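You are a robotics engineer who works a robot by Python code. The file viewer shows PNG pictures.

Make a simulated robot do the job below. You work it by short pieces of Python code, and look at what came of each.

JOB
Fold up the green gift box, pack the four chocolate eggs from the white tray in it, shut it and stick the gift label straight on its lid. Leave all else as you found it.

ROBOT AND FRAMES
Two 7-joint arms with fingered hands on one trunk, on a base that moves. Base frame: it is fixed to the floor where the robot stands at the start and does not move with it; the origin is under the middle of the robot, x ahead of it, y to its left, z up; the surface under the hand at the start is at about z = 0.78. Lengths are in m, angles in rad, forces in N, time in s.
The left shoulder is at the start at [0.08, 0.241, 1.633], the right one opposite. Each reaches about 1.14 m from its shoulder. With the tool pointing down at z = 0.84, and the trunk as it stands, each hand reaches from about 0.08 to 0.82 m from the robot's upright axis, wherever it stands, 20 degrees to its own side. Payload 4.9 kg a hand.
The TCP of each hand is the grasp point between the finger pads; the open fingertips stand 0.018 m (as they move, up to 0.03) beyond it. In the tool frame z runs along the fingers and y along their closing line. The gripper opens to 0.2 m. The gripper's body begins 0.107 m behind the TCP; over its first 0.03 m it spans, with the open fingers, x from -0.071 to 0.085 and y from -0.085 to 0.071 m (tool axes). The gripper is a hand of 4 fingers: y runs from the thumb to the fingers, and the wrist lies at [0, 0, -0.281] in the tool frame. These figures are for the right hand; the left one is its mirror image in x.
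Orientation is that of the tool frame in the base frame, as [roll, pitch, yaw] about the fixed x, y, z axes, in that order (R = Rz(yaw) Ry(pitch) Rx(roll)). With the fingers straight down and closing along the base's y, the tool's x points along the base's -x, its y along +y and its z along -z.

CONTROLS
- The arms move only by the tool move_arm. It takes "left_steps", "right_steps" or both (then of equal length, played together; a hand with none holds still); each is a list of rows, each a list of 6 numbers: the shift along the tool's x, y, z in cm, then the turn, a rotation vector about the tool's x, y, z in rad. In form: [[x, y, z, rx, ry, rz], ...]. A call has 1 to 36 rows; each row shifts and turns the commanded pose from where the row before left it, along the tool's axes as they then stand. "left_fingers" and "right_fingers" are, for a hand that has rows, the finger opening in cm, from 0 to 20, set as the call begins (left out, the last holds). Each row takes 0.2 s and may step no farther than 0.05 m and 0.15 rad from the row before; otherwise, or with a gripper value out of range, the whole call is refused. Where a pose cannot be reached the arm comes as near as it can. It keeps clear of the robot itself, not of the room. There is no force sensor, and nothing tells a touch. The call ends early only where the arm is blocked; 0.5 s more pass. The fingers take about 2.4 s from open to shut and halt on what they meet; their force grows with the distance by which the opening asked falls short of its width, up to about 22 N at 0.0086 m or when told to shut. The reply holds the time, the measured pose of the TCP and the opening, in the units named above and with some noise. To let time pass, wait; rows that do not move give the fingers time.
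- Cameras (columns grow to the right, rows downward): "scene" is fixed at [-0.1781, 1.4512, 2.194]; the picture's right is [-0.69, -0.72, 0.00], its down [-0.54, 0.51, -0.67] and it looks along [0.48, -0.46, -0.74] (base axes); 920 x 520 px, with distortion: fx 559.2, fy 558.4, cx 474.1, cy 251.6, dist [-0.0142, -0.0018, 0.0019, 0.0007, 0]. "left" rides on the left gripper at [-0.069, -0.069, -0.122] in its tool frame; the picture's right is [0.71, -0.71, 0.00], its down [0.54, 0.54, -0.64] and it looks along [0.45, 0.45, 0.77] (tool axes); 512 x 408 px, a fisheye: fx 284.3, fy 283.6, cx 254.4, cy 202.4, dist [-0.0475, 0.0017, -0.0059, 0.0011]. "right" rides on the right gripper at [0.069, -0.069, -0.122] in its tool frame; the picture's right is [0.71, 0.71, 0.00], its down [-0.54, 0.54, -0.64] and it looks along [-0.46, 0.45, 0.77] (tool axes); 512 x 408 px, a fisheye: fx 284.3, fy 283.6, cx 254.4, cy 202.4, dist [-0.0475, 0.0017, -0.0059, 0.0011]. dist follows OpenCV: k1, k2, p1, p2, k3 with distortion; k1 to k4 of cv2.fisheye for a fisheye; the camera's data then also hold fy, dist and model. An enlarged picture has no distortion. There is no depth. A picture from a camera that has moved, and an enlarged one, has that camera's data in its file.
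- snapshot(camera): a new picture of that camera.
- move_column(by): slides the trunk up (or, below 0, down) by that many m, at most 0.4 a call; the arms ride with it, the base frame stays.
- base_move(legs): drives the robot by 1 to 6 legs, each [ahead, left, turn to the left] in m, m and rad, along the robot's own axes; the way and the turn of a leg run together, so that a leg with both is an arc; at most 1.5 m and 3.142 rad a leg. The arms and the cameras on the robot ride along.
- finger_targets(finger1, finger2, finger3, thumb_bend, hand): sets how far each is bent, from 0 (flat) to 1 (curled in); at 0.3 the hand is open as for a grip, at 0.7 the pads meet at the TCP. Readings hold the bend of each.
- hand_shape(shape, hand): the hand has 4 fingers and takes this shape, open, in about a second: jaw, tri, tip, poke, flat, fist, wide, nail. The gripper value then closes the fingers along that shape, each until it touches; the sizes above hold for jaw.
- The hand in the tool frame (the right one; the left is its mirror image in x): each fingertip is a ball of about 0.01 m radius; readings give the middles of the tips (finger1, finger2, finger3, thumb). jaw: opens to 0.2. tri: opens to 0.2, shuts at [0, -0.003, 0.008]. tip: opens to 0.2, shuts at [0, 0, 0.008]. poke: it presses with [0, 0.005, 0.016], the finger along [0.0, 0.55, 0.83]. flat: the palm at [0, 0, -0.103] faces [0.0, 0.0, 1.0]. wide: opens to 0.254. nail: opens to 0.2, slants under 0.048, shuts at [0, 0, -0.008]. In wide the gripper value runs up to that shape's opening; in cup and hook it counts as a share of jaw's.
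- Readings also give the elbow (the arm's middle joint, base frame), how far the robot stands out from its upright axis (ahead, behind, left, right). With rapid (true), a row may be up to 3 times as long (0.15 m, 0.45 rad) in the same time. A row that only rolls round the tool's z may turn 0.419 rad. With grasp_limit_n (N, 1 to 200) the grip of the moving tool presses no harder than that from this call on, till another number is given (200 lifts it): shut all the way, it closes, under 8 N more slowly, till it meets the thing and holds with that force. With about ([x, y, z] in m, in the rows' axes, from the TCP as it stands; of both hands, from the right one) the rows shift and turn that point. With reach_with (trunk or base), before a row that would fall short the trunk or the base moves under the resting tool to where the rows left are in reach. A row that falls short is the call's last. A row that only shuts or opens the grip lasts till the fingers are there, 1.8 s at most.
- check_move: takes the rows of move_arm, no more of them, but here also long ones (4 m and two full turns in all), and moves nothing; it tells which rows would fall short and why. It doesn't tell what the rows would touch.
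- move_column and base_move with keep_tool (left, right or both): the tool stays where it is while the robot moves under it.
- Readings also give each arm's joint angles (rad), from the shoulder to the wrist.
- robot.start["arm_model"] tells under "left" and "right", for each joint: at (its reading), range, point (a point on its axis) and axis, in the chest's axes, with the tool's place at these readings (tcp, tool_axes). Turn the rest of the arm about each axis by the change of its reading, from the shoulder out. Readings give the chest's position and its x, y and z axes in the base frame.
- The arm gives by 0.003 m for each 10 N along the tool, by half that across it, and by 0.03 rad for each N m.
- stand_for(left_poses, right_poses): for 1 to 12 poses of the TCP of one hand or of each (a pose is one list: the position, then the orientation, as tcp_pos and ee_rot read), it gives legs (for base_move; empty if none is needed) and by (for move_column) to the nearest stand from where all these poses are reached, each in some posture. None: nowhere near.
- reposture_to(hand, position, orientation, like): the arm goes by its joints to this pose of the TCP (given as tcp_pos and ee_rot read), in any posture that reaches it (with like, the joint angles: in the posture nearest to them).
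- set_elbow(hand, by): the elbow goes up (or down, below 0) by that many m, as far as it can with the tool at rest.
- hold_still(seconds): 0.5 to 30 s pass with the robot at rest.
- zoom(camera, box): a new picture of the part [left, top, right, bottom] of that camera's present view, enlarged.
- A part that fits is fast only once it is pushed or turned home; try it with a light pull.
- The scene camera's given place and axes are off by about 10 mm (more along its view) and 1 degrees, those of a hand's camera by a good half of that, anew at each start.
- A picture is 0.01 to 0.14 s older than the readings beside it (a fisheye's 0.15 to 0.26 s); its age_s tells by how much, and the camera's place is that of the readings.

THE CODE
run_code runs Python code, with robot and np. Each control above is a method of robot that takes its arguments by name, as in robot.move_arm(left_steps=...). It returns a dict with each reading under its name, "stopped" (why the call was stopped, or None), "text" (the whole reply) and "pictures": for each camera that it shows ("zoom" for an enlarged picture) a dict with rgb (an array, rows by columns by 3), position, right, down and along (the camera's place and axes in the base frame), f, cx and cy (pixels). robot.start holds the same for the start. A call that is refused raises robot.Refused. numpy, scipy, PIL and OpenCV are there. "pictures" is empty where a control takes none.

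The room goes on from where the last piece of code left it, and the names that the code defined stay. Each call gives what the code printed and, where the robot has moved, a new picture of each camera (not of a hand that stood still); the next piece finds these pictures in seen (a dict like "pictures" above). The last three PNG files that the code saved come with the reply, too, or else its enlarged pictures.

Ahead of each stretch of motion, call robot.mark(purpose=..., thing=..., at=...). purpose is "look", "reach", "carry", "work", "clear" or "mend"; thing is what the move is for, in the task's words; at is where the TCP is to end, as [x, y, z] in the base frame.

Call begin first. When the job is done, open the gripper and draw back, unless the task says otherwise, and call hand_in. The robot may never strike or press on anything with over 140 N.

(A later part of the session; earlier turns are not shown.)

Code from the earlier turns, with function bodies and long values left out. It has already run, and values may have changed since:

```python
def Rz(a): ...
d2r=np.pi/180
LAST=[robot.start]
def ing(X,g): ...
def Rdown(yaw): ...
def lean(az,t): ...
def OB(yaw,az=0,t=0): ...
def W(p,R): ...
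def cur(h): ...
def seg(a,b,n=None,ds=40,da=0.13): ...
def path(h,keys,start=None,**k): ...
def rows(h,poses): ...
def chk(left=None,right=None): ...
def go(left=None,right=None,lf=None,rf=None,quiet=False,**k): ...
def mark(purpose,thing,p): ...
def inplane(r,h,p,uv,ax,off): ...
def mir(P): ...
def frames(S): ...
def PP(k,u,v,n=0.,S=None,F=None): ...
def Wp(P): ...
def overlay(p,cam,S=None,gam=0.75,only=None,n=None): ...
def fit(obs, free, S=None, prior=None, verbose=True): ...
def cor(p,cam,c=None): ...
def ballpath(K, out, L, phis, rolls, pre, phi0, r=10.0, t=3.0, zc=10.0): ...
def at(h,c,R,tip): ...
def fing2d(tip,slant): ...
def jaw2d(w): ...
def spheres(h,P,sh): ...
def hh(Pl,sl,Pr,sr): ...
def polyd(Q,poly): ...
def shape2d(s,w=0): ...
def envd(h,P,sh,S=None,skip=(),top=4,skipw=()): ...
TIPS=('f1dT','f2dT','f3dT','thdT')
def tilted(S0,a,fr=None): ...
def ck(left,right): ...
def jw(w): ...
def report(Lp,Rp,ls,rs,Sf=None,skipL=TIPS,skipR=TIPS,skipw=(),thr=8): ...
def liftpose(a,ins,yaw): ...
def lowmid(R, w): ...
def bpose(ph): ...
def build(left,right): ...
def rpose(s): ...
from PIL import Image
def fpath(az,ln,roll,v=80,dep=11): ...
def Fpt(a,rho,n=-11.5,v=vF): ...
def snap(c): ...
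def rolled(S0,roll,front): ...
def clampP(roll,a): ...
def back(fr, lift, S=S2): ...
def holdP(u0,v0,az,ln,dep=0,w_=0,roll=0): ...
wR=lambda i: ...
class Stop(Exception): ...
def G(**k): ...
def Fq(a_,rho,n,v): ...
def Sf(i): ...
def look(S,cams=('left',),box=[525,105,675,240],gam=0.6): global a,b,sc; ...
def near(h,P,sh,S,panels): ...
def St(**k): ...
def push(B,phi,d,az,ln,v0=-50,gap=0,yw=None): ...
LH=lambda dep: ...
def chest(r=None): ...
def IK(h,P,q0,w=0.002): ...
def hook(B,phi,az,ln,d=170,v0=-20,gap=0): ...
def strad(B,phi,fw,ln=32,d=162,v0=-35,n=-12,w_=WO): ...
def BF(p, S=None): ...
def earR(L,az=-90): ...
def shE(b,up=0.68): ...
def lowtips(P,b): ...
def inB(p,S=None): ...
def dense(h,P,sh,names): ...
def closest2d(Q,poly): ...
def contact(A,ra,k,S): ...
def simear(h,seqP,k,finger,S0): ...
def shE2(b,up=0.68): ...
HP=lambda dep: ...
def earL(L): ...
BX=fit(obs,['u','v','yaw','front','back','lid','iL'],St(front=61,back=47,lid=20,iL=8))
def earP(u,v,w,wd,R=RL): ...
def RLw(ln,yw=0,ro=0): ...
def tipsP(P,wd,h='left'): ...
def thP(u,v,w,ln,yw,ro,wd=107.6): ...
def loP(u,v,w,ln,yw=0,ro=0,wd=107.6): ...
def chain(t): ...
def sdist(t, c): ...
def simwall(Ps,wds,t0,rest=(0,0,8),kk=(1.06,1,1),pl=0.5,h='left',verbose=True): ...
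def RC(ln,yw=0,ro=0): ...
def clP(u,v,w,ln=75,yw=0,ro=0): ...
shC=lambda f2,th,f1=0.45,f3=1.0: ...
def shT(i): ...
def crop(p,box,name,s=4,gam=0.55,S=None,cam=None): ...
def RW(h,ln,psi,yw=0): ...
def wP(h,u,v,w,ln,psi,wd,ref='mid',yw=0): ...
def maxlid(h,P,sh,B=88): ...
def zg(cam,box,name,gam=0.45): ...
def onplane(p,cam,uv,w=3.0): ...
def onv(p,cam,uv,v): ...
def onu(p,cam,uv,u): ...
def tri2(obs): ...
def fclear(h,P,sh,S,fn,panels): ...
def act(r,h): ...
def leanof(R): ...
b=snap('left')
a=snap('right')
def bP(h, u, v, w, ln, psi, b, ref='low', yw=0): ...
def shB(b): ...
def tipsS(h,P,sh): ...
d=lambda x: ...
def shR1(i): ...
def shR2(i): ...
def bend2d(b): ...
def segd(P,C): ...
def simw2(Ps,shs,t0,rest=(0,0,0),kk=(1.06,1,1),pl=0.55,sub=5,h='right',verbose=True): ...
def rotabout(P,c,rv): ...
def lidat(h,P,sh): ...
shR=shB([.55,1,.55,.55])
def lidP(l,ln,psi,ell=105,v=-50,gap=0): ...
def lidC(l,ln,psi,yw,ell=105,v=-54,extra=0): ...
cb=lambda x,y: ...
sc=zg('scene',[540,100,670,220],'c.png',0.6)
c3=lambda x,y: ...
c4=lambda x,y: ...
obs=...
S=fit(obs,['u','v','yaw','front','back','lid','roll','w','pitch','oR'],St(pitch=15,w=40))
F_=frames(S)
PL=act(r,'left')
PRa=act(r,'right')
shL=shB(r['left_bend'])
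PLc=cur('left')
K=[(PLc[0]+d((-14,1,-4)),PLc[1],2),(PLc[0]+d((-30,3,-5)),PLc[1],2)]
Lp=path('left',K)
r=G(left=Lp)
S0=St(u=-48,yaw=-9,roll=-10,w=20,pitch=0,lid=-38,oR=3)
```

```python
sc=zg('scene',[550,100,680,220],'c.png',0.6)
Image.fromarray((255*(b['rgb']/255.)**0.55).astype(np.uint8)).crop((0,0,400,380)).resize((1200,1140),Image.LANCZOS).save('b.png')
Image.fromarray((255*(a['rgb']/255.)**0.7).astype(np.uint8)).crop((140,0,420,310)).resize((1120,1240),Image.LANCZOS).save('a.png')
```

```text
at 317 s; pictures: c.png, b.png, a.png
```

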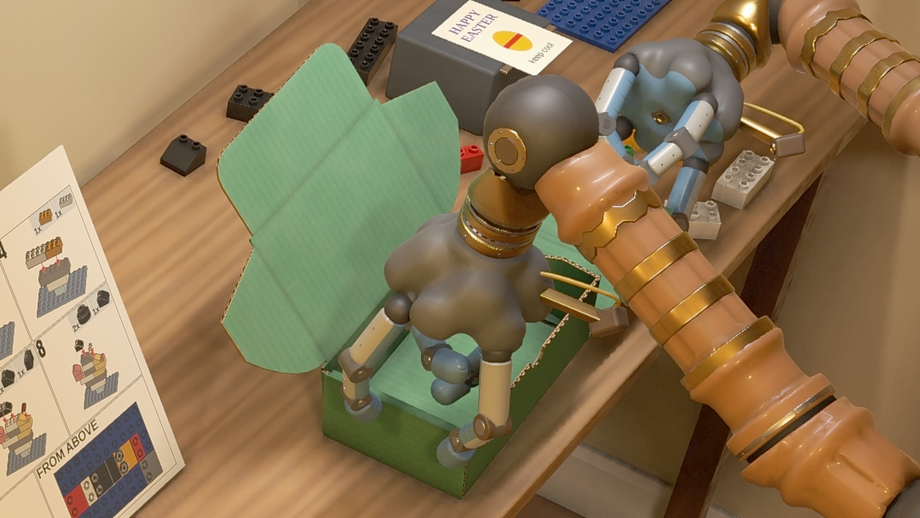

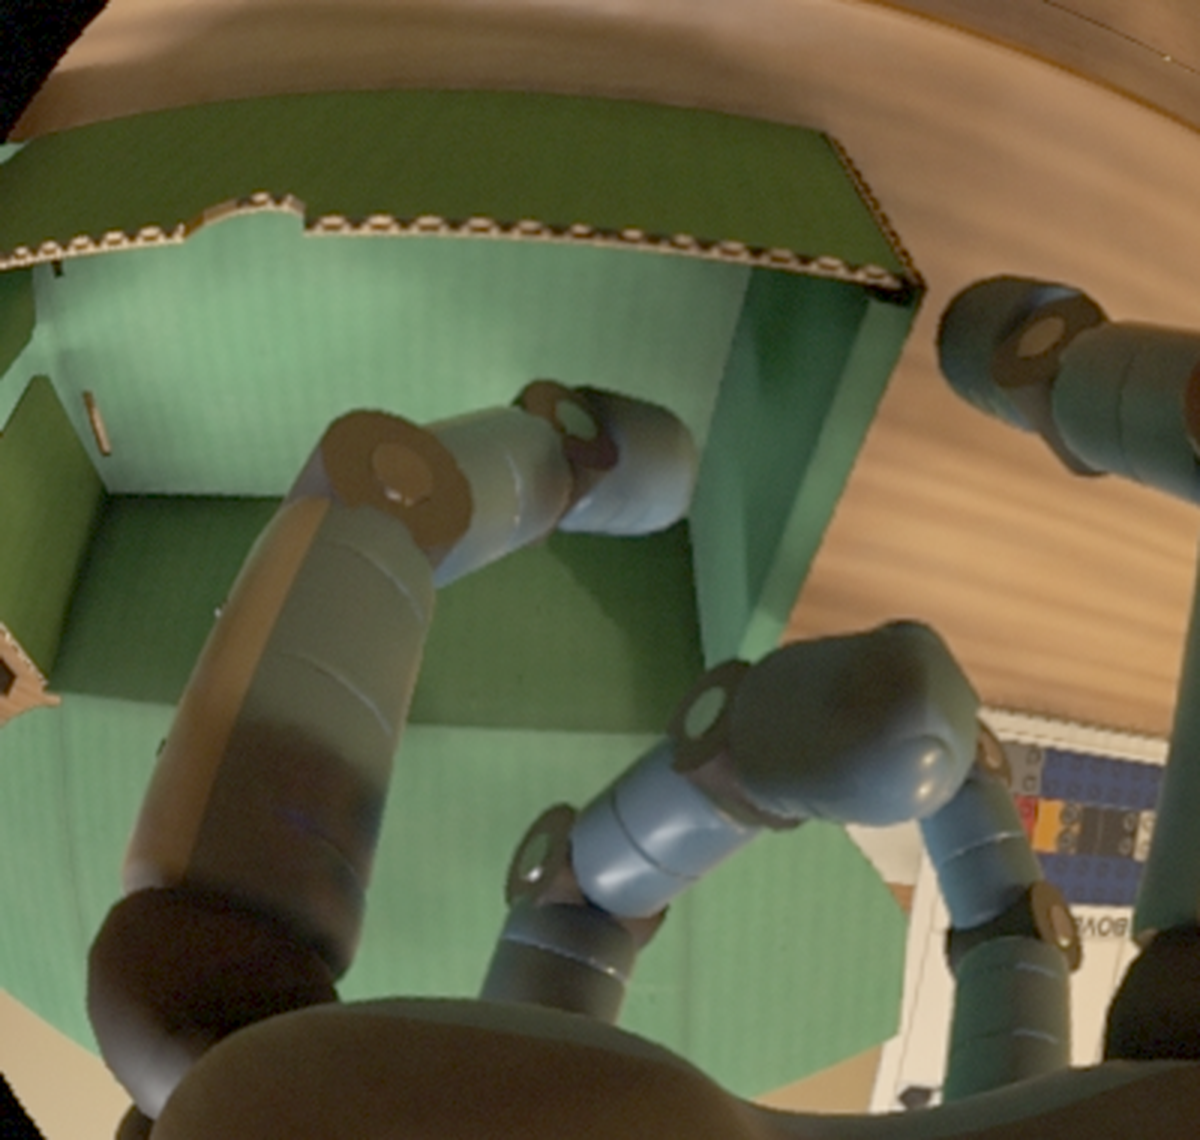

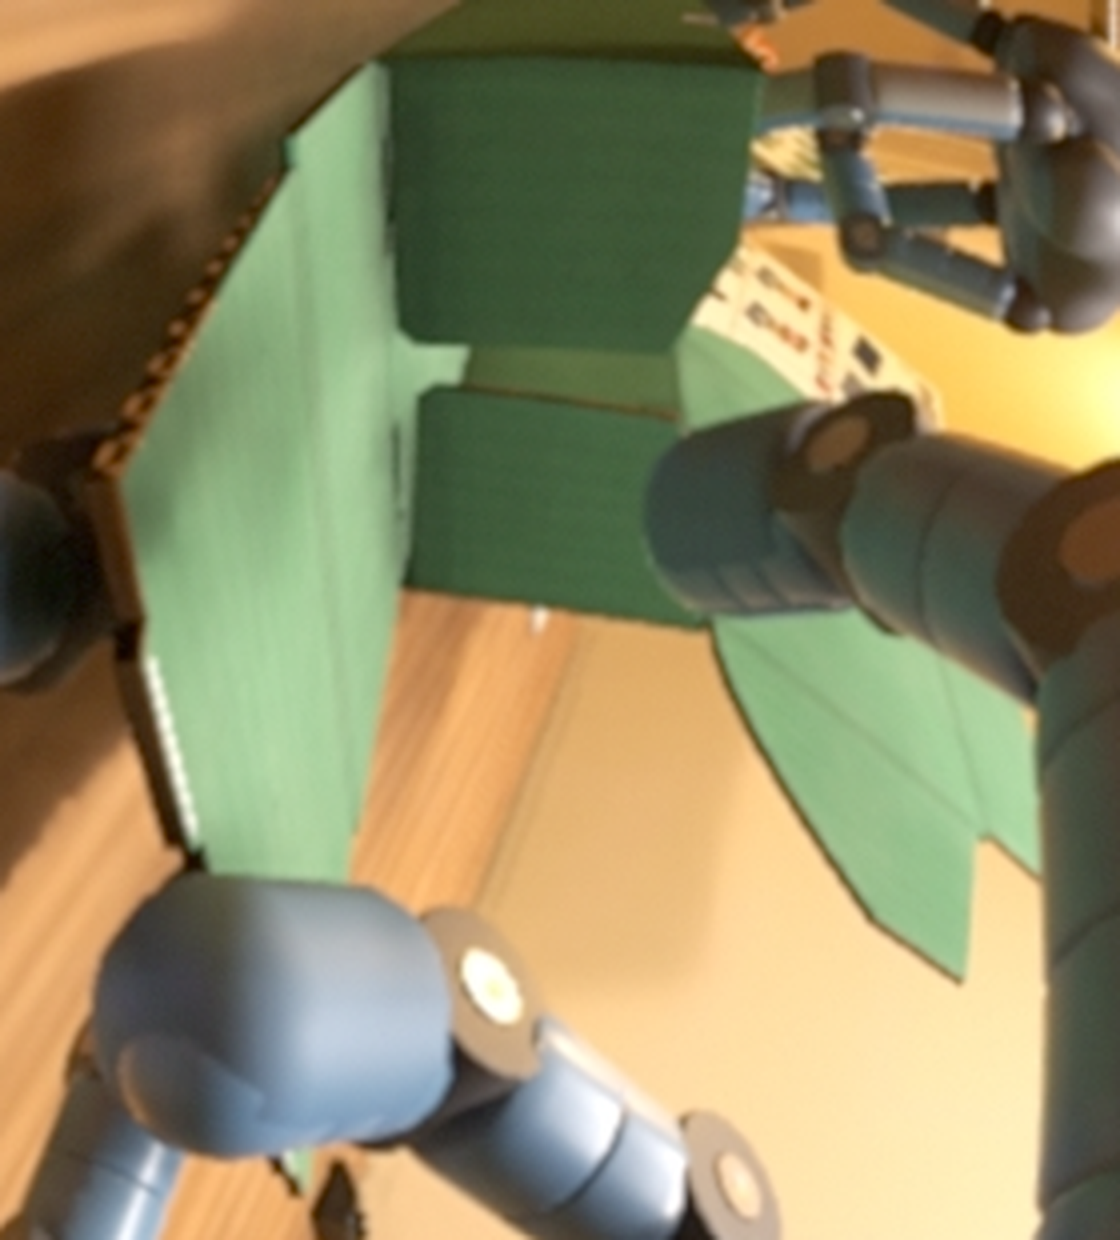

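```python
c4=lambda x,y:(140+x/4-3/8,y/4-3/8)
obs=[('scene',sc,(322,434),'oL',(67.5,108,-1.5)),('scene',sc,(322,370),'oL',(67.5,186.5,-1.5)),('scene',sc,(462,499),'oL',(-67.5,108,-1.5)),('scene',sc,(600,278),'front',(-143.5,-105,0)),
('scene',sc,(222,322),'dL',(243,166.5,0)),('scene',sc,(246,361),'dL',(202,166.5,0)),('scene',sc,(435,82),'dR',(243,-166.5,0)),('scene',sc,(252,240),'lid',(276,97.5,0)),
('left',b,c3(828,132),'oL',(-67.5,108,-1.5)),('left',b,c3(925,288),'oL',(-67.5,186.5,-1.5)),('left',b,c3(108,493),'base',(65,-104,1.5)),('left',b,c3(305,222),'front',(-143.5,11,0)),('left',b,c3(48,690),'back',(144.5,-104,1.5)),
('right',a,c4(962,982),'dR',(243,-166.5,0)),('right',a,c4(403,588),'base',(67,-107,1.5)),('right',a,c4(760,68),'front',(-143.5,-105,0)),('right',a,c4(710,630),'back',(143,-105,0)),('right',a,c4(108,470),'iR',(-60.5,-269,0)),('right',a,c4(300,1192),'iR',(60.5,-269,0)),('right',a,c4(288,137),'oR',(-67.5,-186.5,1.5))]
S=fit(obs,['u','v','yaw','front','back','lid','roll','w','pitch','oR','iR'],S0)
look(S,('left','right'),box=[530,95,680,230])
F_=frames(S); print([PP('base',*q,-1.5,F=F_).round(1) for q in ((-67,109),(67,109),(-67,-108),(67,-108))]); print([PP('iR',*q,-1.5,F=F_).round(1) for q in ((-60,-269),(60,-269))])
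BX.update({k:float(v) for k,v in S.items()})
r=LAST[0]; PL=act(r,'left'); PRa=act(r,'right'); shL=shB(r['left_bend']); qL=r['left_joint angles']
print(tipsS('right',PRa,shR),tipsS('left',PL,shL))
```

```text
{'u': -59.4, 'v': -2.6, 'yaw': -4.4, 'front': 88.7, 'back': 85.3, 'lid': -33.4, 'roll': -10.4, 'w': 21.3, 'pitch': 0.1, 'oR': 3.3, 'iR': 3.0} res [0.6 5.1 2.4 1.7 1.5 2.4 3.3 2.4 2.8 2.8 2.5 1.8 3.2 2.  1.9 0.4 3.6 0.5
 1.5 0.8]
[array([-118. ,  109.1,    1.7]), array([15.6, 98.8,  1.5]), array([-134.4, -103.7,   41. ]), array([  -0.8, -114. ,   40.7])]
[array([-139.3, -259.3,   82.8]), array([ -19.7, -268.6,   82.6])]
[[ -24. -200.  124.]
 [ -18. -278.   94.]
 [  41. -228.   61.]
 [ -26. -219.   60.]] [[-21.  86.  86.]
 [-41. 122. 147.]
 [ 15. 146.  91.]
 [-61. 140.  78.]]
at 317 s; pictures: o1.png, o3.png, o2.png
```

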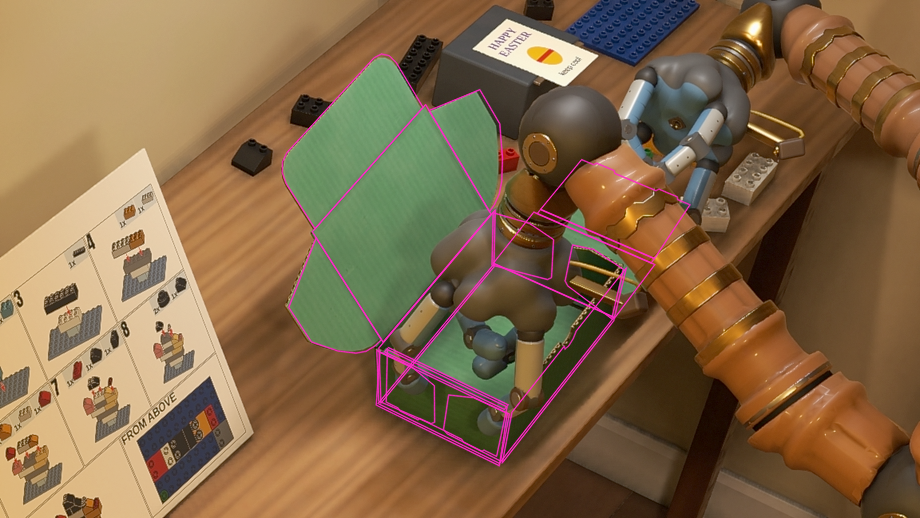

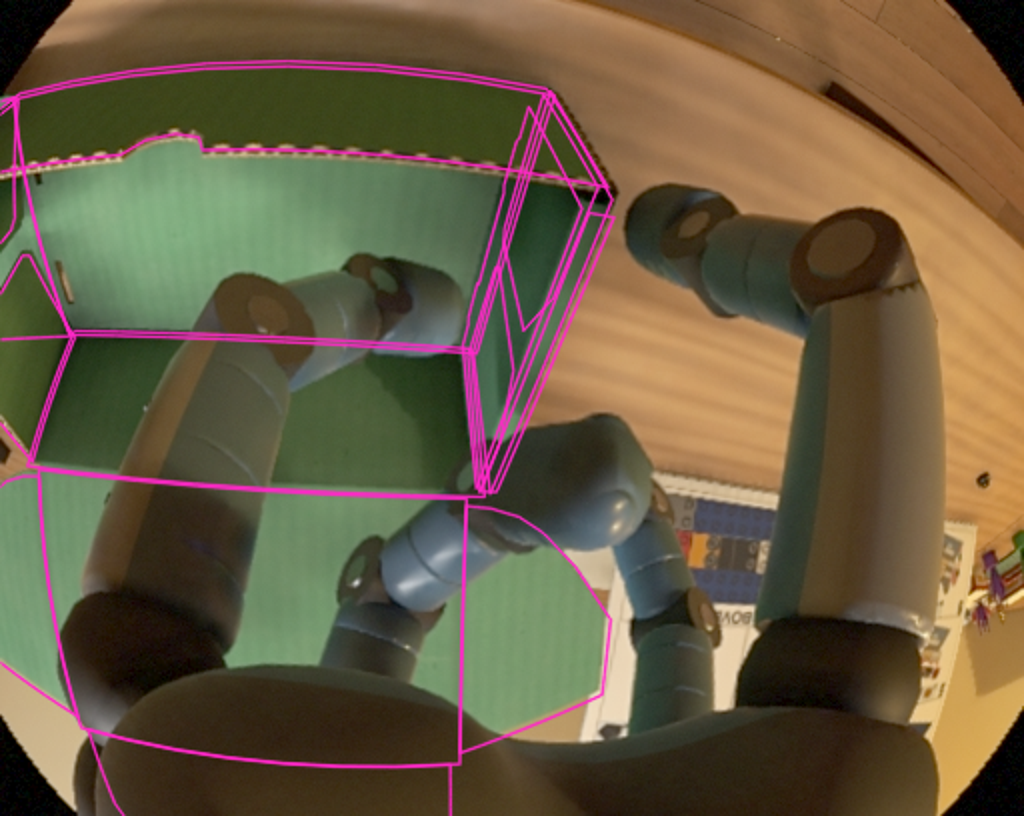

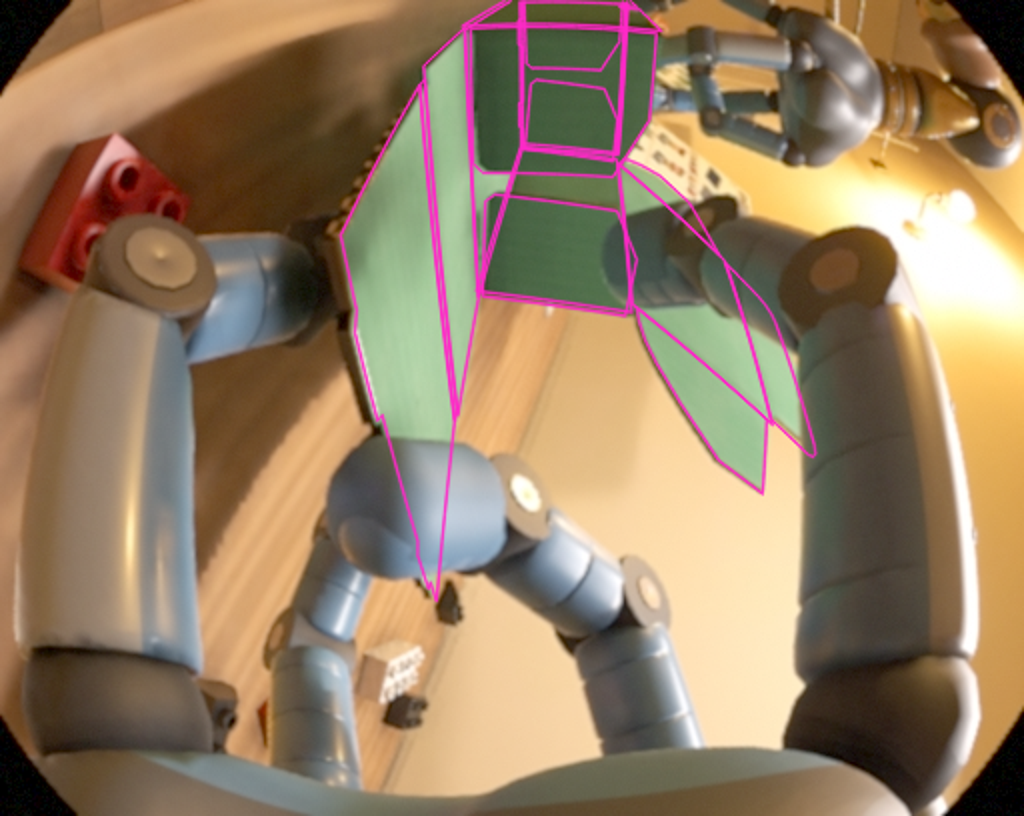

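```python
SF=St(roll=0,w=0,pitch=0,v=-4,oR=25)
def flP(v,w,ln=0,psi=8,u=3): return at('left',BF((u,v,w),SF),RW('left',ln,psi),np.array([0,0,8.]))
PLc=cur('left')
K=[(PLc[0]+d((3,3,26)),PLc[1],1),flP(70,112,4,9)+(2,),flP(44,80,3)+(2,),flP(39,32,1)+(3,),flP(37,11.5,0)+(3,)]
Lp=path('left',K)
def shl(i):
    t=0.2*(i+1); f=lambda b:min(.7,b+.17*t); return shB([f(.64),max(.7,1-.17*t),f(.56),f(.5)])
report(Lp,None,shl,shR,Sf=lambda i:BX if i<8 else SF,skipL=(),thr=9); print(ck(Lp,None))
mark('work','floor of the gift box: hold it down',Lp[-1][0])
r=G(left=Lp,lf=0)
look(SF,('left','right'),box=[530,95,680,230])
```

```text
7 [('L', 1.7, 'f1dT', 'base')]
9 [('L', 3.8, 'thdT', 'base'), ('L', 6.8, 'thdT', 'table')]
10 [('L', -3.0, 'f1dT', 'base'), ('L', 0.0, 'f1dT', 'table')]
rows 11
every row is in reach
t 319.8 stopped None base [0.1672, -0.1553, 0.238] chest z 1.4739
  left tcpB [-55.3  31.6  25.3] err [-0.7 -1.2  5.9] [ 6.  3. -3.] w 0.008 wide [0.7, 0.69, 0.68, 0.65]
    tipsB [[-61.3, 29.3, 15.3], [-46.3, 24.4, 17.2], [-45.0, 40.0, 16.3], [-67.2, 46.4, 15.6]] q [-0.387, -0.059, -0.065, 1.868, -0.058, -1.682, -0.431]
at 320 s; pictures: scene, left, o1.png, o3.png, o2.png
```

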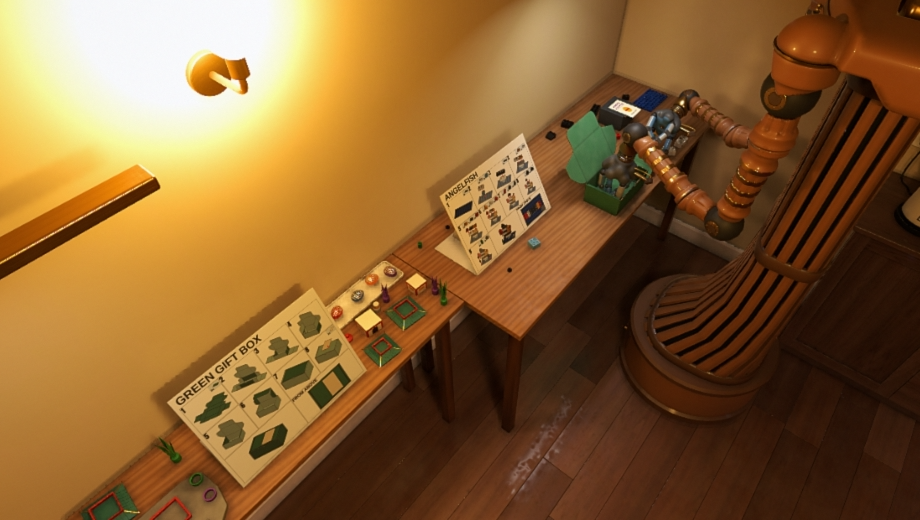

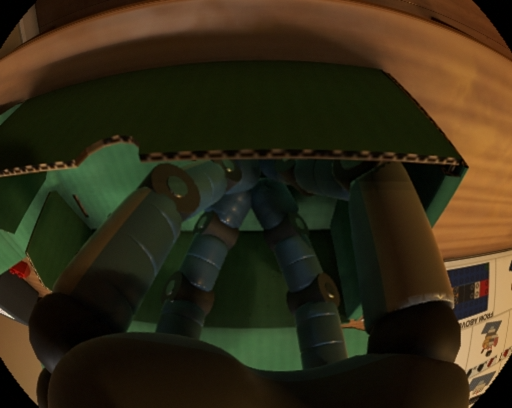

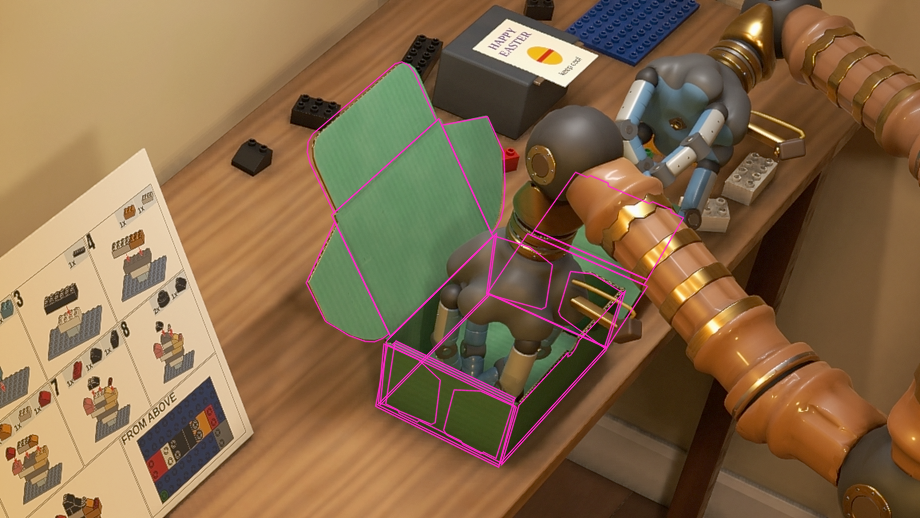

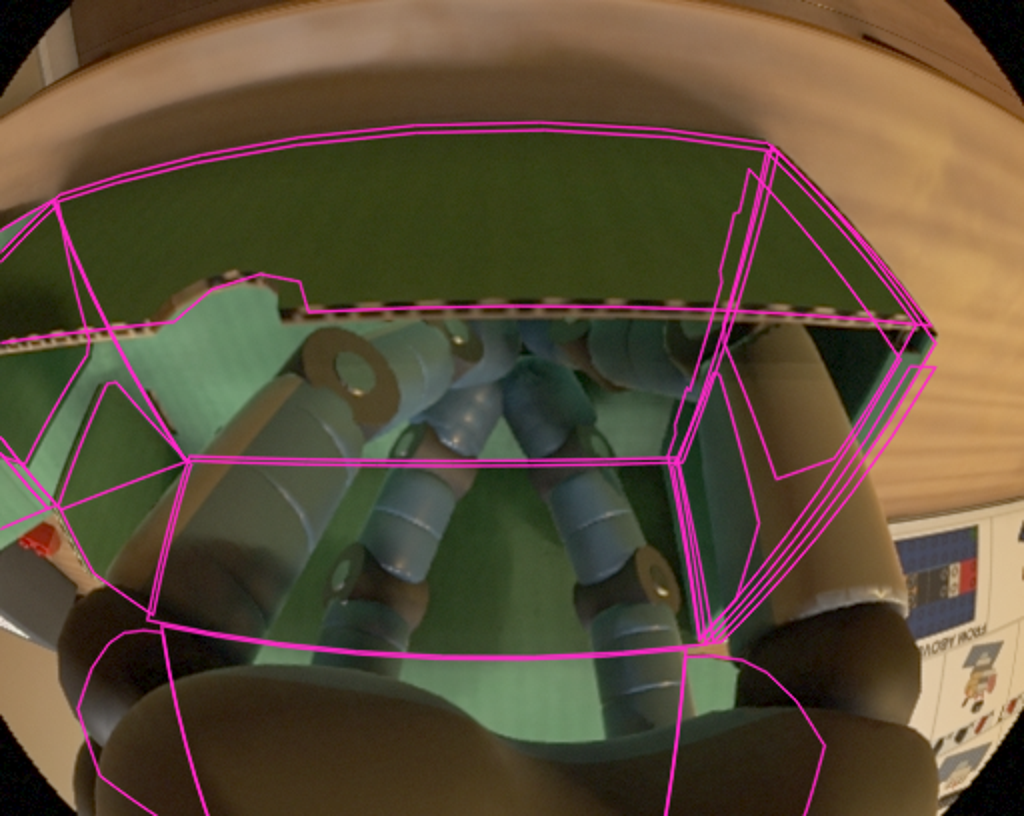

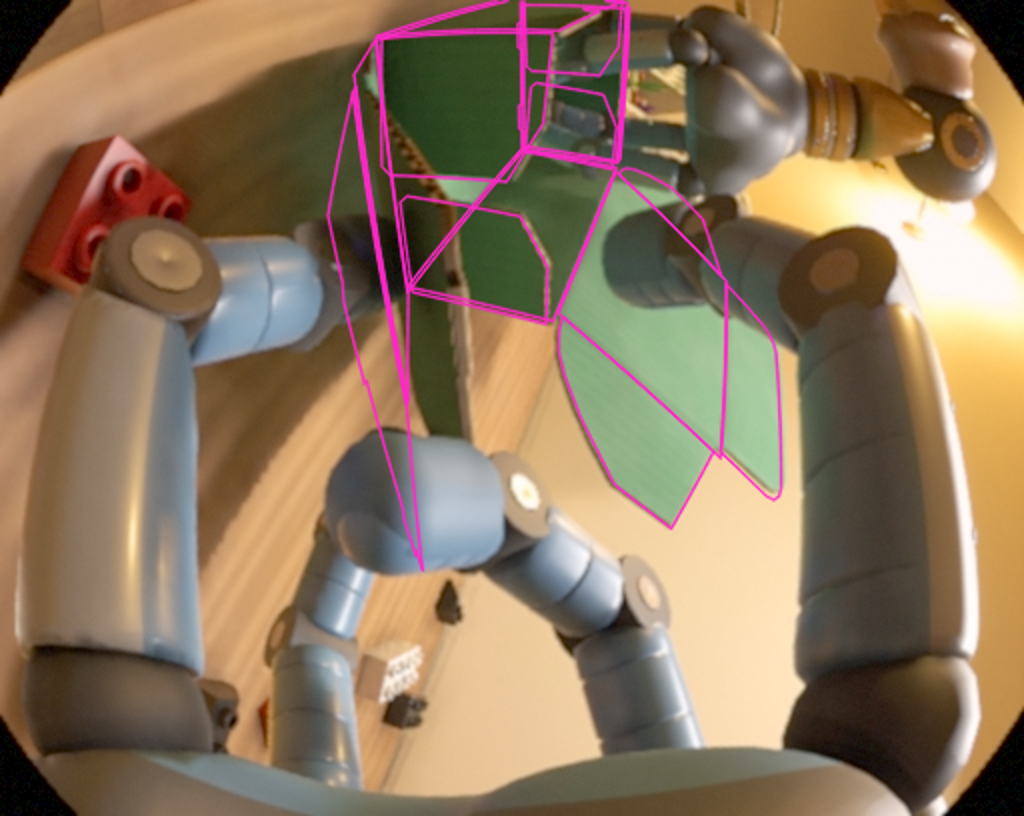

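```python
Image.fromarray((255*(a['rgb']/255.)**0.55).astype(np.uint8)).crop((140,0,420,290)).resize((1120,1160),Image.LANCZOS).save('a.png')
z=zg('left',[0,150,110,290],'b.png',0.55)
sc=zg('scene',[600,120,680,190],'c.png',0.6)
```

```text
at 320 s; pictures: a.png, b.png, c.png
```

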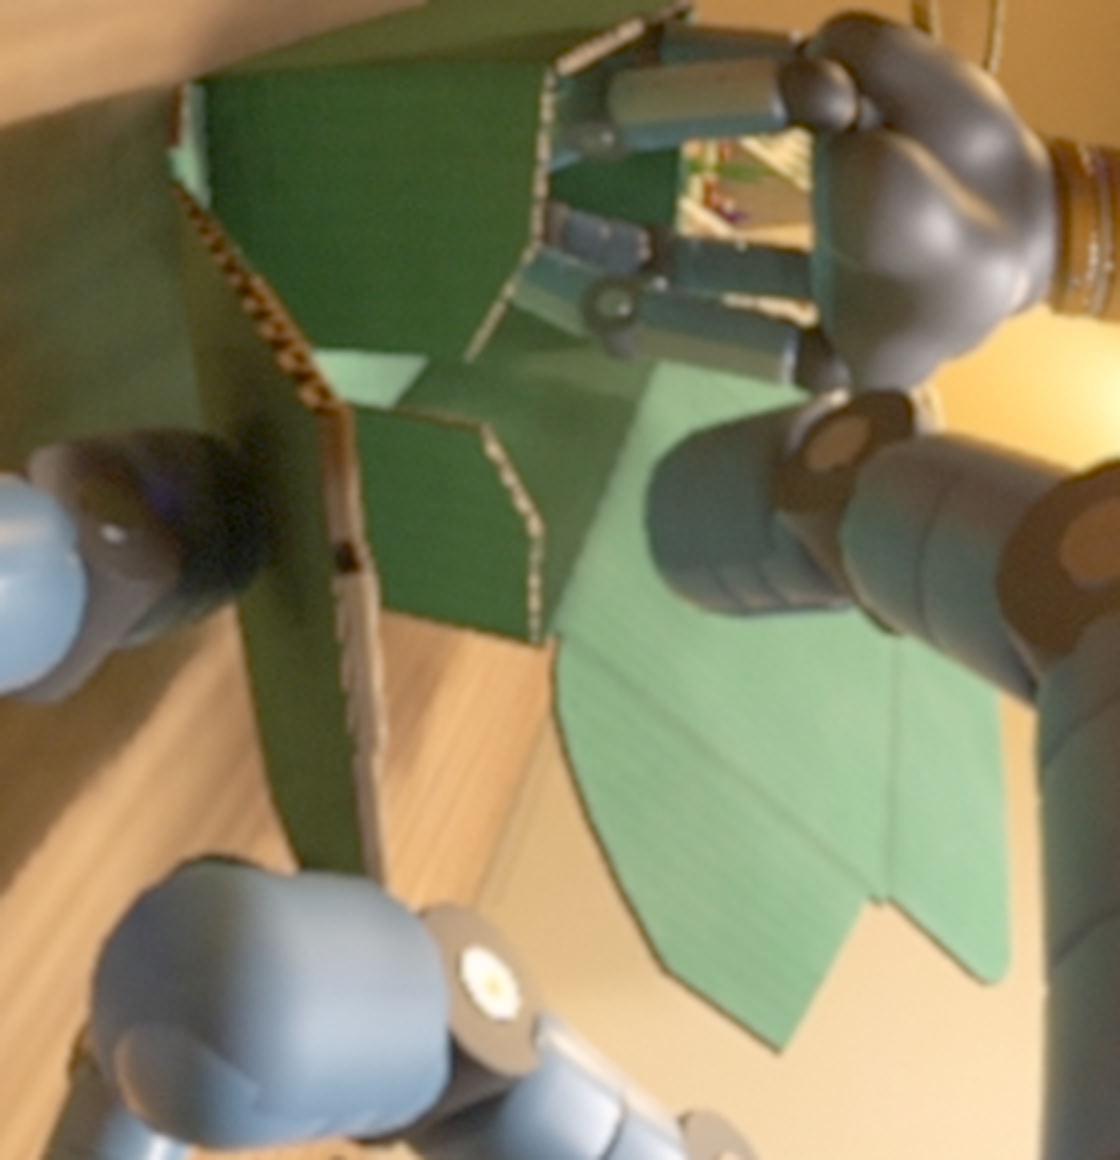

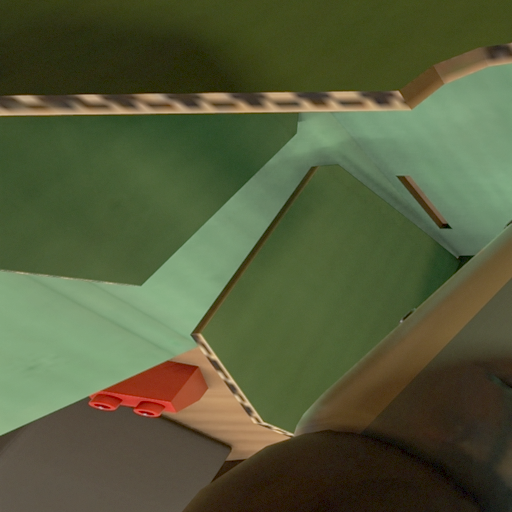

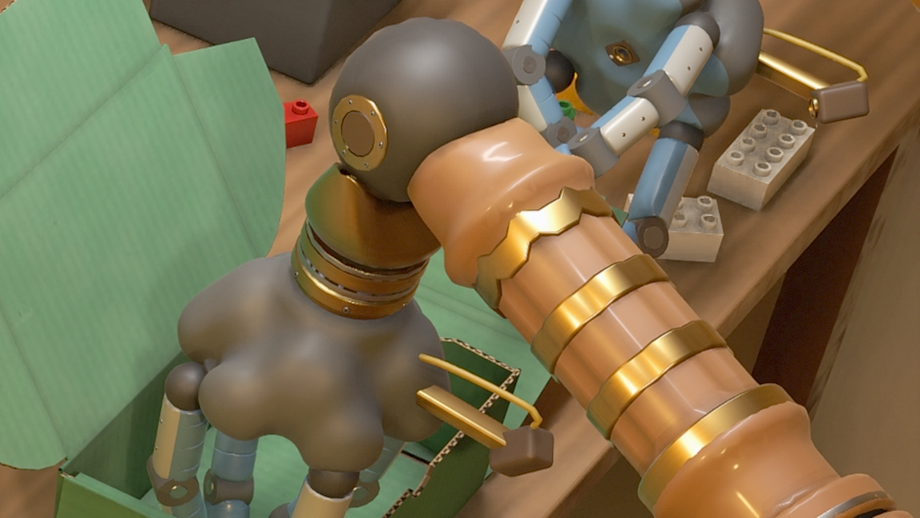

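```python
obs=[('right',a,c4(782,1050),'dR',(243,-166.5,0)),('right',a,c4(667,968),'dR',(202,-166.5,0)),('right',a,c4(553,66),'front',(-143.5,-105,0)),('right',a,c4(540,643),'back',(142,-105,0)),('right',a,c4(335,408),'iR',(-60.5,-269,0)),('right',a,c4(172,152),'oR',(-67.5,-186.5,0)),('right',a,c4(188,83),'oR',(-67.5,-108,0)),('right',a,c4(348,558),'iR',(-47,-269,0)),
('right',a,c4(468,360),'eFR',(-126,-167,0)),('right',a,c4(485,427),'eBR',(126,-167,0)),
('left',z,(143,285),'eFR',(-126,-167,0)),('left',z,(195,335),'eBR',(126,-167,0)),('left',z,(298,133),'eFR',(-74,-167,0)),('left',z,(316,167),'eBR',(74,-167,0)),('left',z,(458,256),'base',(65,-104,1.5)),('left',z,(403,98),'front',(-143.5,-11,0)),
('scene',sc,(521,370),'front',(-143.5,-105,0)),('scene',sc,(253,39),'dR',(243,-166.5,0))]
S=fit(obs,['u','v','yaw','front','back','lid','oR','sR','iR','eFR','eBR'],St(roll=0,w=0,pitch=0,v=-4,oR=22,sR=8,iR=8))
BX.update({k:float(v) for k,v in S.items()}); look(BX,('right',),box=[530,95,680,230])
r=LAST[0]; PL=act(r,'left'); PRa=act(r,'right'); qR=r['right_joint angles']; print(tipsS('right',PRa,shR))
```

```text
{'u': -61.6, 'v': -5.5, 'yaw': -3.4, 'front': 88.3, 'back': 85.4, 'lid': -32.4, 'oR': 29.7, 'sR': -23.4, 'iR': 35.5, 'eFR': 82.2, 'eBR': 82.2} res [1.4 0.6 0.3 1.2 0.9 0.5 2.2 0.7 0.9 1.3 0.7 1.  0.7 0.5 2.4 1.4 0.6 0.4]
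[[ -27. -197.  122.]
 [ -23. -275.   92.]
 [  38. -226.   59.]
 [ -29. -217.   58.]]
at 320 s; pictures: sc.png, o1.png, o2.png
```

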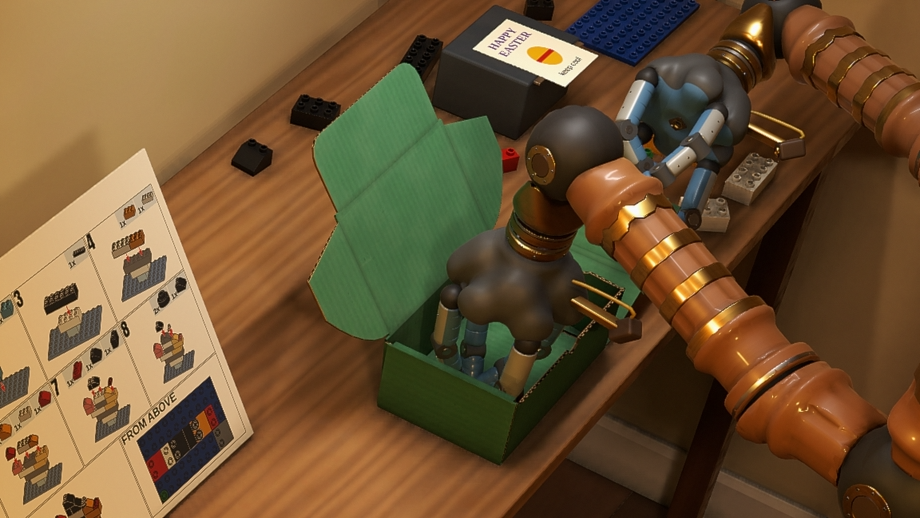

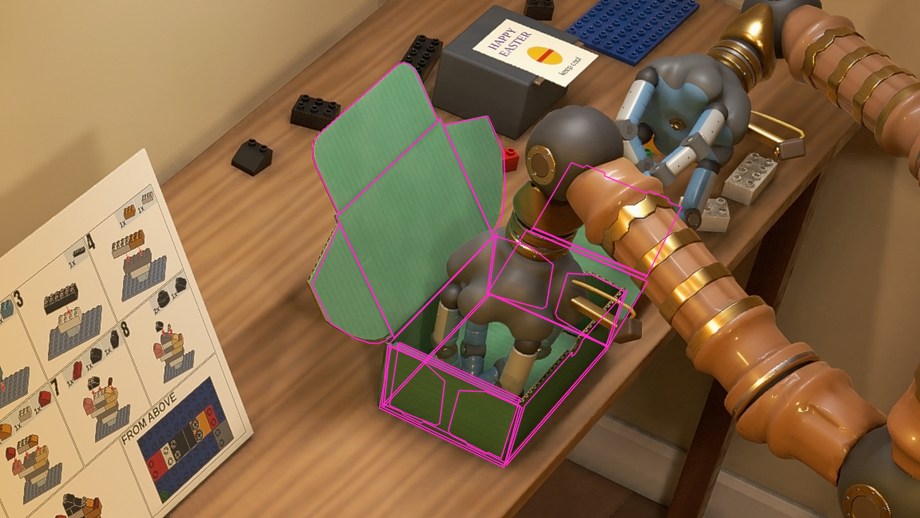

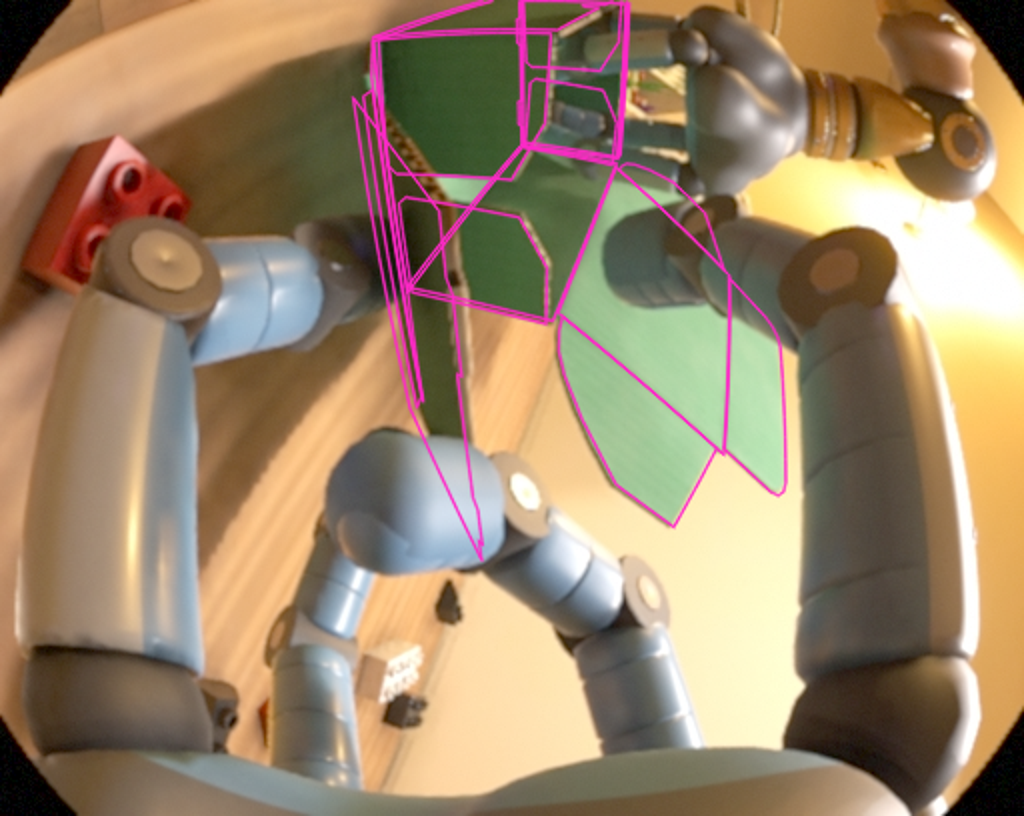

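```python
BX.update(sR=6,iR=6,oR=28.5)
def sim3(Ps,shs,t0,rest,PLs,shl):
    o=simw2(Ps,shs,t0,rest=rest)
    print([ (hh(PLs,shl,P,sh)[0],near('left',PLs,shl,St(oR=t[0],sR=t[1],iR=t[2]),['iR'])[0]) for P,sh,t in zip(Ps,shs,o)]); return o
b_=.55
K=[bP('right',2,-205,88,75,3,b_,yw=-2)+(2,),bP('right',1,-180,108,77,4,b_)+(2,),bP('right',0,-150,116,79,5,b_)+(2,),bP('right',0,-128,107,81,5,b_)+(2,),bP('right',0,-121,88,80,5,b_)+(2,),bP('right',0,-121,68,72,6,b_)+(2,),bP('right',0,-123,54,55,7,b_)+(3,),bP('right',0,-128,48,42,8,b_)+(2,)]
Rp=path('right',K)
o=sim3(Rp,[shR]*len(Rp),(28.5,6,6),(12,0,0),PL,jw(0)); print(ck(None,Rp))
b2=.62; sh2=shB([b2,1,b2,b2])
print(tipsS('right',Rp[-1],sh2))
K2=[bP('right',-1,-121,54,27,9,b2)+(2,),bP('right',-2,-120.5,48,12,10,b2)+(3,)]
Rp2=[Rp[-1]]+path('right',K2,start=Rp[-1])
tip_=PL[0]+PL[1]@np.array([0,0,8.]); axu=Rz(BX['yaw']*d2r)@np.array([1.,0,0])
PL7=rotabout(PL,tip_,-axu*6*d2r); print(envd('left',PL7,jw(0),BX,TIPS,4))
o2=simw2([Rp[-1]]+Rp2,[shR]+[sh2]*len(Rp2),o[-1],rest=(45,o[-1][1]*.55,o[-1][2]*.55))
print([hh(PL7,jw(0),P,sh2) for P in Rp2])
```

```text
0 [35.  9.  8.] dir 52 lo [-213.    74.5] f1 [-191.  138.] touch [('thdT', 0)] []
1 [39. 12. 10.] dir 61 lo [-205.   88.] f1 [-186.  151.] touch [('f3dT', 0), ('thdT', 0)] []
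2 [44. 16. 13.] dir 72 lo [-192.5   98. ] f1 [-176.  161.] touch [('f3dT', 0), ('thdT', 0)] []
3 [48. 19. 16.] dir 83 lo [-180.  108.] f1 [-165.  171.] touch [('f3dT', 0), ('thdT', 1)] []
4 [55. 21. 17.] dir 93 lo [-165.  112.] f1 [-151.  175.] touch [('f3dT', 0), ('thdT', 0)] []
5 [62. 23. 19.] dir 103 lo [-150.  116.] f1 [-137.  179.] touch [('f3dT', 1), ('thdT', 0)] []
6 [68. 24. 18.] dir 111 lo [-139.   111.5] f1 [-127.  174.] touch [('thdT', 0)] []
7 [77. 22. 16.] dir 116 lo [-128.  107.] f1 [-117.  170.] touch [('thdT', 0)] []
8 [84. 17. 10.] dir 111 lo [-124.    97.5] f1 [-113.  161.] touch [('thdT', 0)] []
9 [89. 12.  7.] dir 108 lo [-121.   88.] f1 [-109.  151.] touch [('f3dT', 1), ('thdT', 0)] []
10 [89. 10.  7.] dir 107 lo [-121.   78.] f1 [-105.  140.] touch [('f1dT', 0), ('f3dT', 0), ('thdT', 0)] [(4.0, 'thdT', 'eFR'), (4.7, 'f3dT', 'eBR')]
11 [89. 15. 12.] dir 116 lo [-121.   68.] f1 [-100.  128.] touch [('f1dT', 0), ('f3dT', 0), ('thdT', 0)] [(4.0, 'f3dT', 'eBR'), (4.0, 'thdT', 'eFR')]
12 [88. 23. 18.] dir 130 lo [-122.   63.] f1 [-95. 120.] touch [('f1dT', 0), ('f3dT', 0), ('thdT', 0)] [(4.7, 'thdT', 'eFR'), (4.8, 'f3dT', 'eBR')]
13 [88. 32. 26.] dir 146 lo [-122.   58.] f1 [-89. 113.] touch [('f1dT', 0), ('f3dT', 0), ('thdT', 0)] [(5.4, 'f3dT', 'eBR'), (5.4, 'thdT', 'eFR')]
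14 [87. 42. 34.] dir 163 lo [-123.   54.] f1 [-84. 105.] touch [('f1dT', 0), ('f3dT', 0), ('thdT', 0)] []
15 [84. 52. 44.] dir 180 lo [-126.    50.5] f1 [-81.  96.] touch [('f1dT', 0), ('f3dT', 0), ('thdT', 1)] []
16 [81. 59. 52.] dir 192 lo [-128.   48.] f1 [-78.  88.] touch [('f1dT', 0), ('f3dT', 0), ('thdT', 1)] []
[(148.5, 166.7), (143.0, 162.1), (132.4, 154.2), (122.4, 136.8), (109.3, 115.8), (96.5, 93.2), (86.3, 73.8), (76.2, 54.9), (71.6, 51.4), (67.8, 49.1), (64.8, 50.5), (63.4, 37.9), (60.9, 24.4), (59.5, 18.8), (58.8, 17.5), (57.7, 20.4), (55.1, 27.2)]
every row is in reach
[[ -26.  -87.   81.]
 [ -26. -160.  103.]
 [  20. -119.   59.]
 [ -22. -119.   53.]]
[(5.2, 'thdT', 'table'), (6.1, 'thd', 'base'), (6.1, 'thp', 'iL'), (7.6, 'thp', 'sL')]
0 [81. 59. 52.] dir 192 lo [-128.   48.] f1 [-78.  88.] touch [('f1dT', 0), ('f3dT', 0), ('thdT', 1)] []
1 [91. 85. 71.] dir 247 lo [-119.   56.] f1 [-87.  81.] touch [('f1d', 1), ('f1dT', 0), ('f3dT', 0), ('thdT', 0)] [(1.8, 'f3dT', 'eBR'), (1.8, 'thdT', 'eFR')]
2 [90. 83. 68.] dir 241 lo [-120.   55.] f1 [-85.  76.] touch [('f1dT', 0), ('f3dT', 0), ('thdT', 0)] [(3.0, 'f3dT', 'eBR'), (3.0, 'thdT', 'eFR')]
3 [89. 82. 70.] dir 241 lo [-121.   54.] f1 [-83.  70.] touch [('f1dT', 0), ('f3dT', 0), ('thdT', 0)] [(4.0, 'f3dT', 'eBR'), (4.0, 'thdT', 'eFR')]
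4 [89. 83. 72.] dir 244 lo [-121.    51.5] f1 [-82.  64.] touch [('f1dT', 0), ('f3dT', 0), ('thdT', 0)] [(4.0, 'f3dT', 'eBR'), (4.0, 'thdT', 'eFR')]
5 [89. 84. 74.] dir 247 lo [-121.    49.5] f1 [-80.  59.] touch [('f1dT', 0), ('f3dT', 0), ('thdT', 0)] [(3.8, 'f3dT', 'eBR'), (3.8, 'thdT', 'eFR')]
6 [89. 84. 76.] dir 249 lo [-120.   48.] f1 [-79.  53.] touch [('f1dT', 0), ('f3dT', 0), ('thdT', 0)] [(3.5, 'f3dT', 'eBR'), (3.5, 'thdT', 'eFR')]
[(72.6, 'f1p', 'f1d'), (68.7, 'f1p', 'f1m'), (63.8, 'f1p', 'f1m'), (59.8, 'f1p', 'f1m'), (53.4, 'f1p', 'f1p'), (47.4, 'palm', 'palm')]
at 320 s; pictures: scene
```

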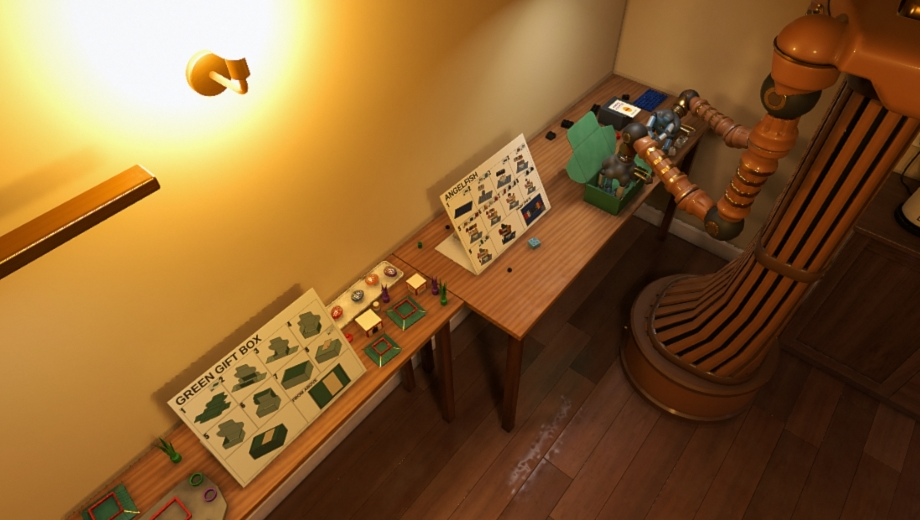

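```python
sh3=shB([.55,1,.63,.63]); bo=.63
P0=cur('right'); print(tipsS('right',P0,sh3))
K=[bP('right',2,-200,100,76,3,bo,yw=-2)+(2,),bP('right',1,-175,119,78,4,bo)+(2,),bP('right',0,-145,126,80,5,bo)+(2,),bP('right',0,-124,116,82,5,bo)+(2,),bP('right',0,-118,98,81,5,bo)+(2,),bP('right',0,-120.5,76,72,6,bo)+(2,),bP('right',-1,-120.5,62,52,7,bo)+(3,),bP('right',-3,-120.5,56,30,8,bo)+(3,),bP('right',-6,-120.5,50,12,9,bo)+(3,)]
Rp=path('right',K)
o=simw2([P0,P0]+Rp,[shR]+[sh3]*(len(Rp)+1),(28.5,6,6),rest=(12,0,0))
print([hh(PL,jw(0),P,sh3)[0] for P in Rp]); print([hh(PL7,jw(0),P,sh3)[0] for P in Rp[-6:]])
print([near('left',PL,jw(0),St(oR=t[0],sR=t[1],iR=t[2]),['iR'])[0] for t in o])
print(ck(None,Rp))
```

```text
[[ -26. -196.  125.]
 [ -21. -274.   94.]
 [  25. -219.   75.]
 [ -13. -214.   74.]]
0 [30.  7.  6.] dir 43 lo [-220.5   61. ] f1 [-196.  125.] touch [('thdT', 0)] []
1 [34. 10.  7.] dir 51 lo [-216.5   74.5] f1 [-196.  125.] touch [('thdT', 0)] []
2 [38. 12. 10.] dir 60 lo [-208.5   87.5] f1 [-191.  137.] touch [('thdT', 0)] []
3 [41. 15. 13.] dir 69 lo [-200.  100.] f1 [-186.  150.] touch [('f3dT', 1), ('thdT', 0)] []
4 [45. 18. 15.] dir 79 lo [-187.5  109.5] f1 [-175.  159.] touch [('f3dT', 0), ('thdT', 0)] []
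5 [49. 22. 19.] dir 89 lo [-175.  119.] f1 [-164.  168.] touch [('f3dT', 0), ('thdT', 0)] []
6 [53. 25. 22.] dir 100 lo [-160.   122.5] f1 [-150.  172.] touch [('f3dT', 1), ('thdT', 0)] []
7 [56. 29. 26.] dir 111 lo [-145.  126.] f1 [-136.  175.] touch [('f3dT', 1), ('thdT', 0)] []
8 [60. 33. 29.] dir 122 lo [-134.  121.] f1 [-126.  170.] touch [('thdT', 0)] []
9 [60. 40. 35.] dir 135 lo [-124.  116.] f1 [-117.  165.] touch [('thd', 1), ('thdT', 0)] []
10 [50. 52. 46.] dir 149 lo [-121.  107.] f1 [-113.  156.] touch [('thd', 0), ('thdT', 1), ('thm', 1)] []
11 [35. 62. 56.] dir 153 lo [-118.   98.] f1 [-110.  147.] touch [('thd', 0), ('thd', 1), ('thm', 0)] []
12 [28. 67. 62.] dir 157 lo [-119.   87.] f1 [-107.  135.] touch [('thd', 0), ('thm', 0)] []
13 [22. 71. 67.] dir 159 lo [-120.   76.] f1 [-104.  123.] touch [('thd', 0), ('thm', 0)] [(4.1, 'thdT', 'eFR'), (5.3, 'f3dT', 'eBR')]
14 [24. 73. 69.] dir 166 lo [-121.   71.] f1 [-98. 115.] touch [('thd', 0), ('thdT', 1), ('thm', 0)] [(3.5, 'thdT', 'eFR'), (3.8, 'f3dT', 'eBR')]
15 [24. 74. 71.] dir 170 lo [-121.    66.5] f1 [-93. 107.] touch [('thd', 0), ('thdT', 1), ('thm', 1)] [(3.5, 'f3dT', 'eBR'), (3.5, 'thdT', 'eFR')]
16 [23. 76. 73.] dir 171 lo [-120.   62.] f1 [-88.  99.] touch [('thd', 0), ('thd', 1), ('thdT', 0)] [(3.5, 'f3dT', 'eBR'), (3.5, 'thdT', 'eFR')]
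17 [25. 77. 74.] dir 175 lo [-121.    59.5] f1 [-83.  92.] touch [('thd', 0), ('thdT', 0)] [(3.6, 'thdT', 'eFR'), (3.7, 'f3dT', 'eBR')]
18 [25. 78. 75.] dir 177 lo [-121.    57.5] f1 [-78.  85.] touch [('thd', 1), ('thdT', 0)] [(3.6, 'thdT', 'eFR'), (3.7, 'f3dT', 'eBR')]
19 [24. 78. 76.] dir 178 lo [-120.   56.] f1 [-75.  78.] touch [('thdT', 0)] [(3.5, 'f3dT', 'eBR'), (3.5, 'thdT', 'eFR')]
20 [23. 79. 77.] dir 180 lo [-121.   54.] f1 [-72.  70.] touch [('thdT', 0)] [(3.7, 'f3dT', 'eBR'), (3.7, 'thdT', 'eFR'), (5.7, 'f1d', 'front')]
21 [22. 80. 78.] dir 181 lo [-121.   52.] f1 [-70.  63.] touch [('thdT', 0)] [(0.9, 'f1m', 'front'), (3.7, 'f3dT', 'eBR'), (3.7, 'thdT', 'eFR')]
22 [22. 81. 79.] dir 182 lo [-120.   50.] f1 [-69.  56.] touch [('thdT', 0)] [(-2.7, 'f1m', 'front'), (3.5, 'f3dT', 'eBR'), (3.5, 'thdT', 'eFR')]
[148.3, 142.6, 131.6, 121.2, 107.7, 94.4, 84.5, 74.7, 71.1, 68.2, 67.4, 68.3, 65.9, 64.7, 63.5, 59.8, 54.9, 49.5, 45.9, 39.6, 33.8]
[68.4, 63.8, 58.6, 54.7, 50.6, 44.5]
[171.9, 168.0, 163.3, 159.4, 145.8, 128.6, 108.3, 88.9, 72.2, 59.3, 68.5, 87.2, 92.4, 96.1, 92.6, 92.1, 93.3, 91.7, 92.1, 92.8, 93.8, 94.8, 95.8]
every row is in reach
at 320 s; pictures: scene
```

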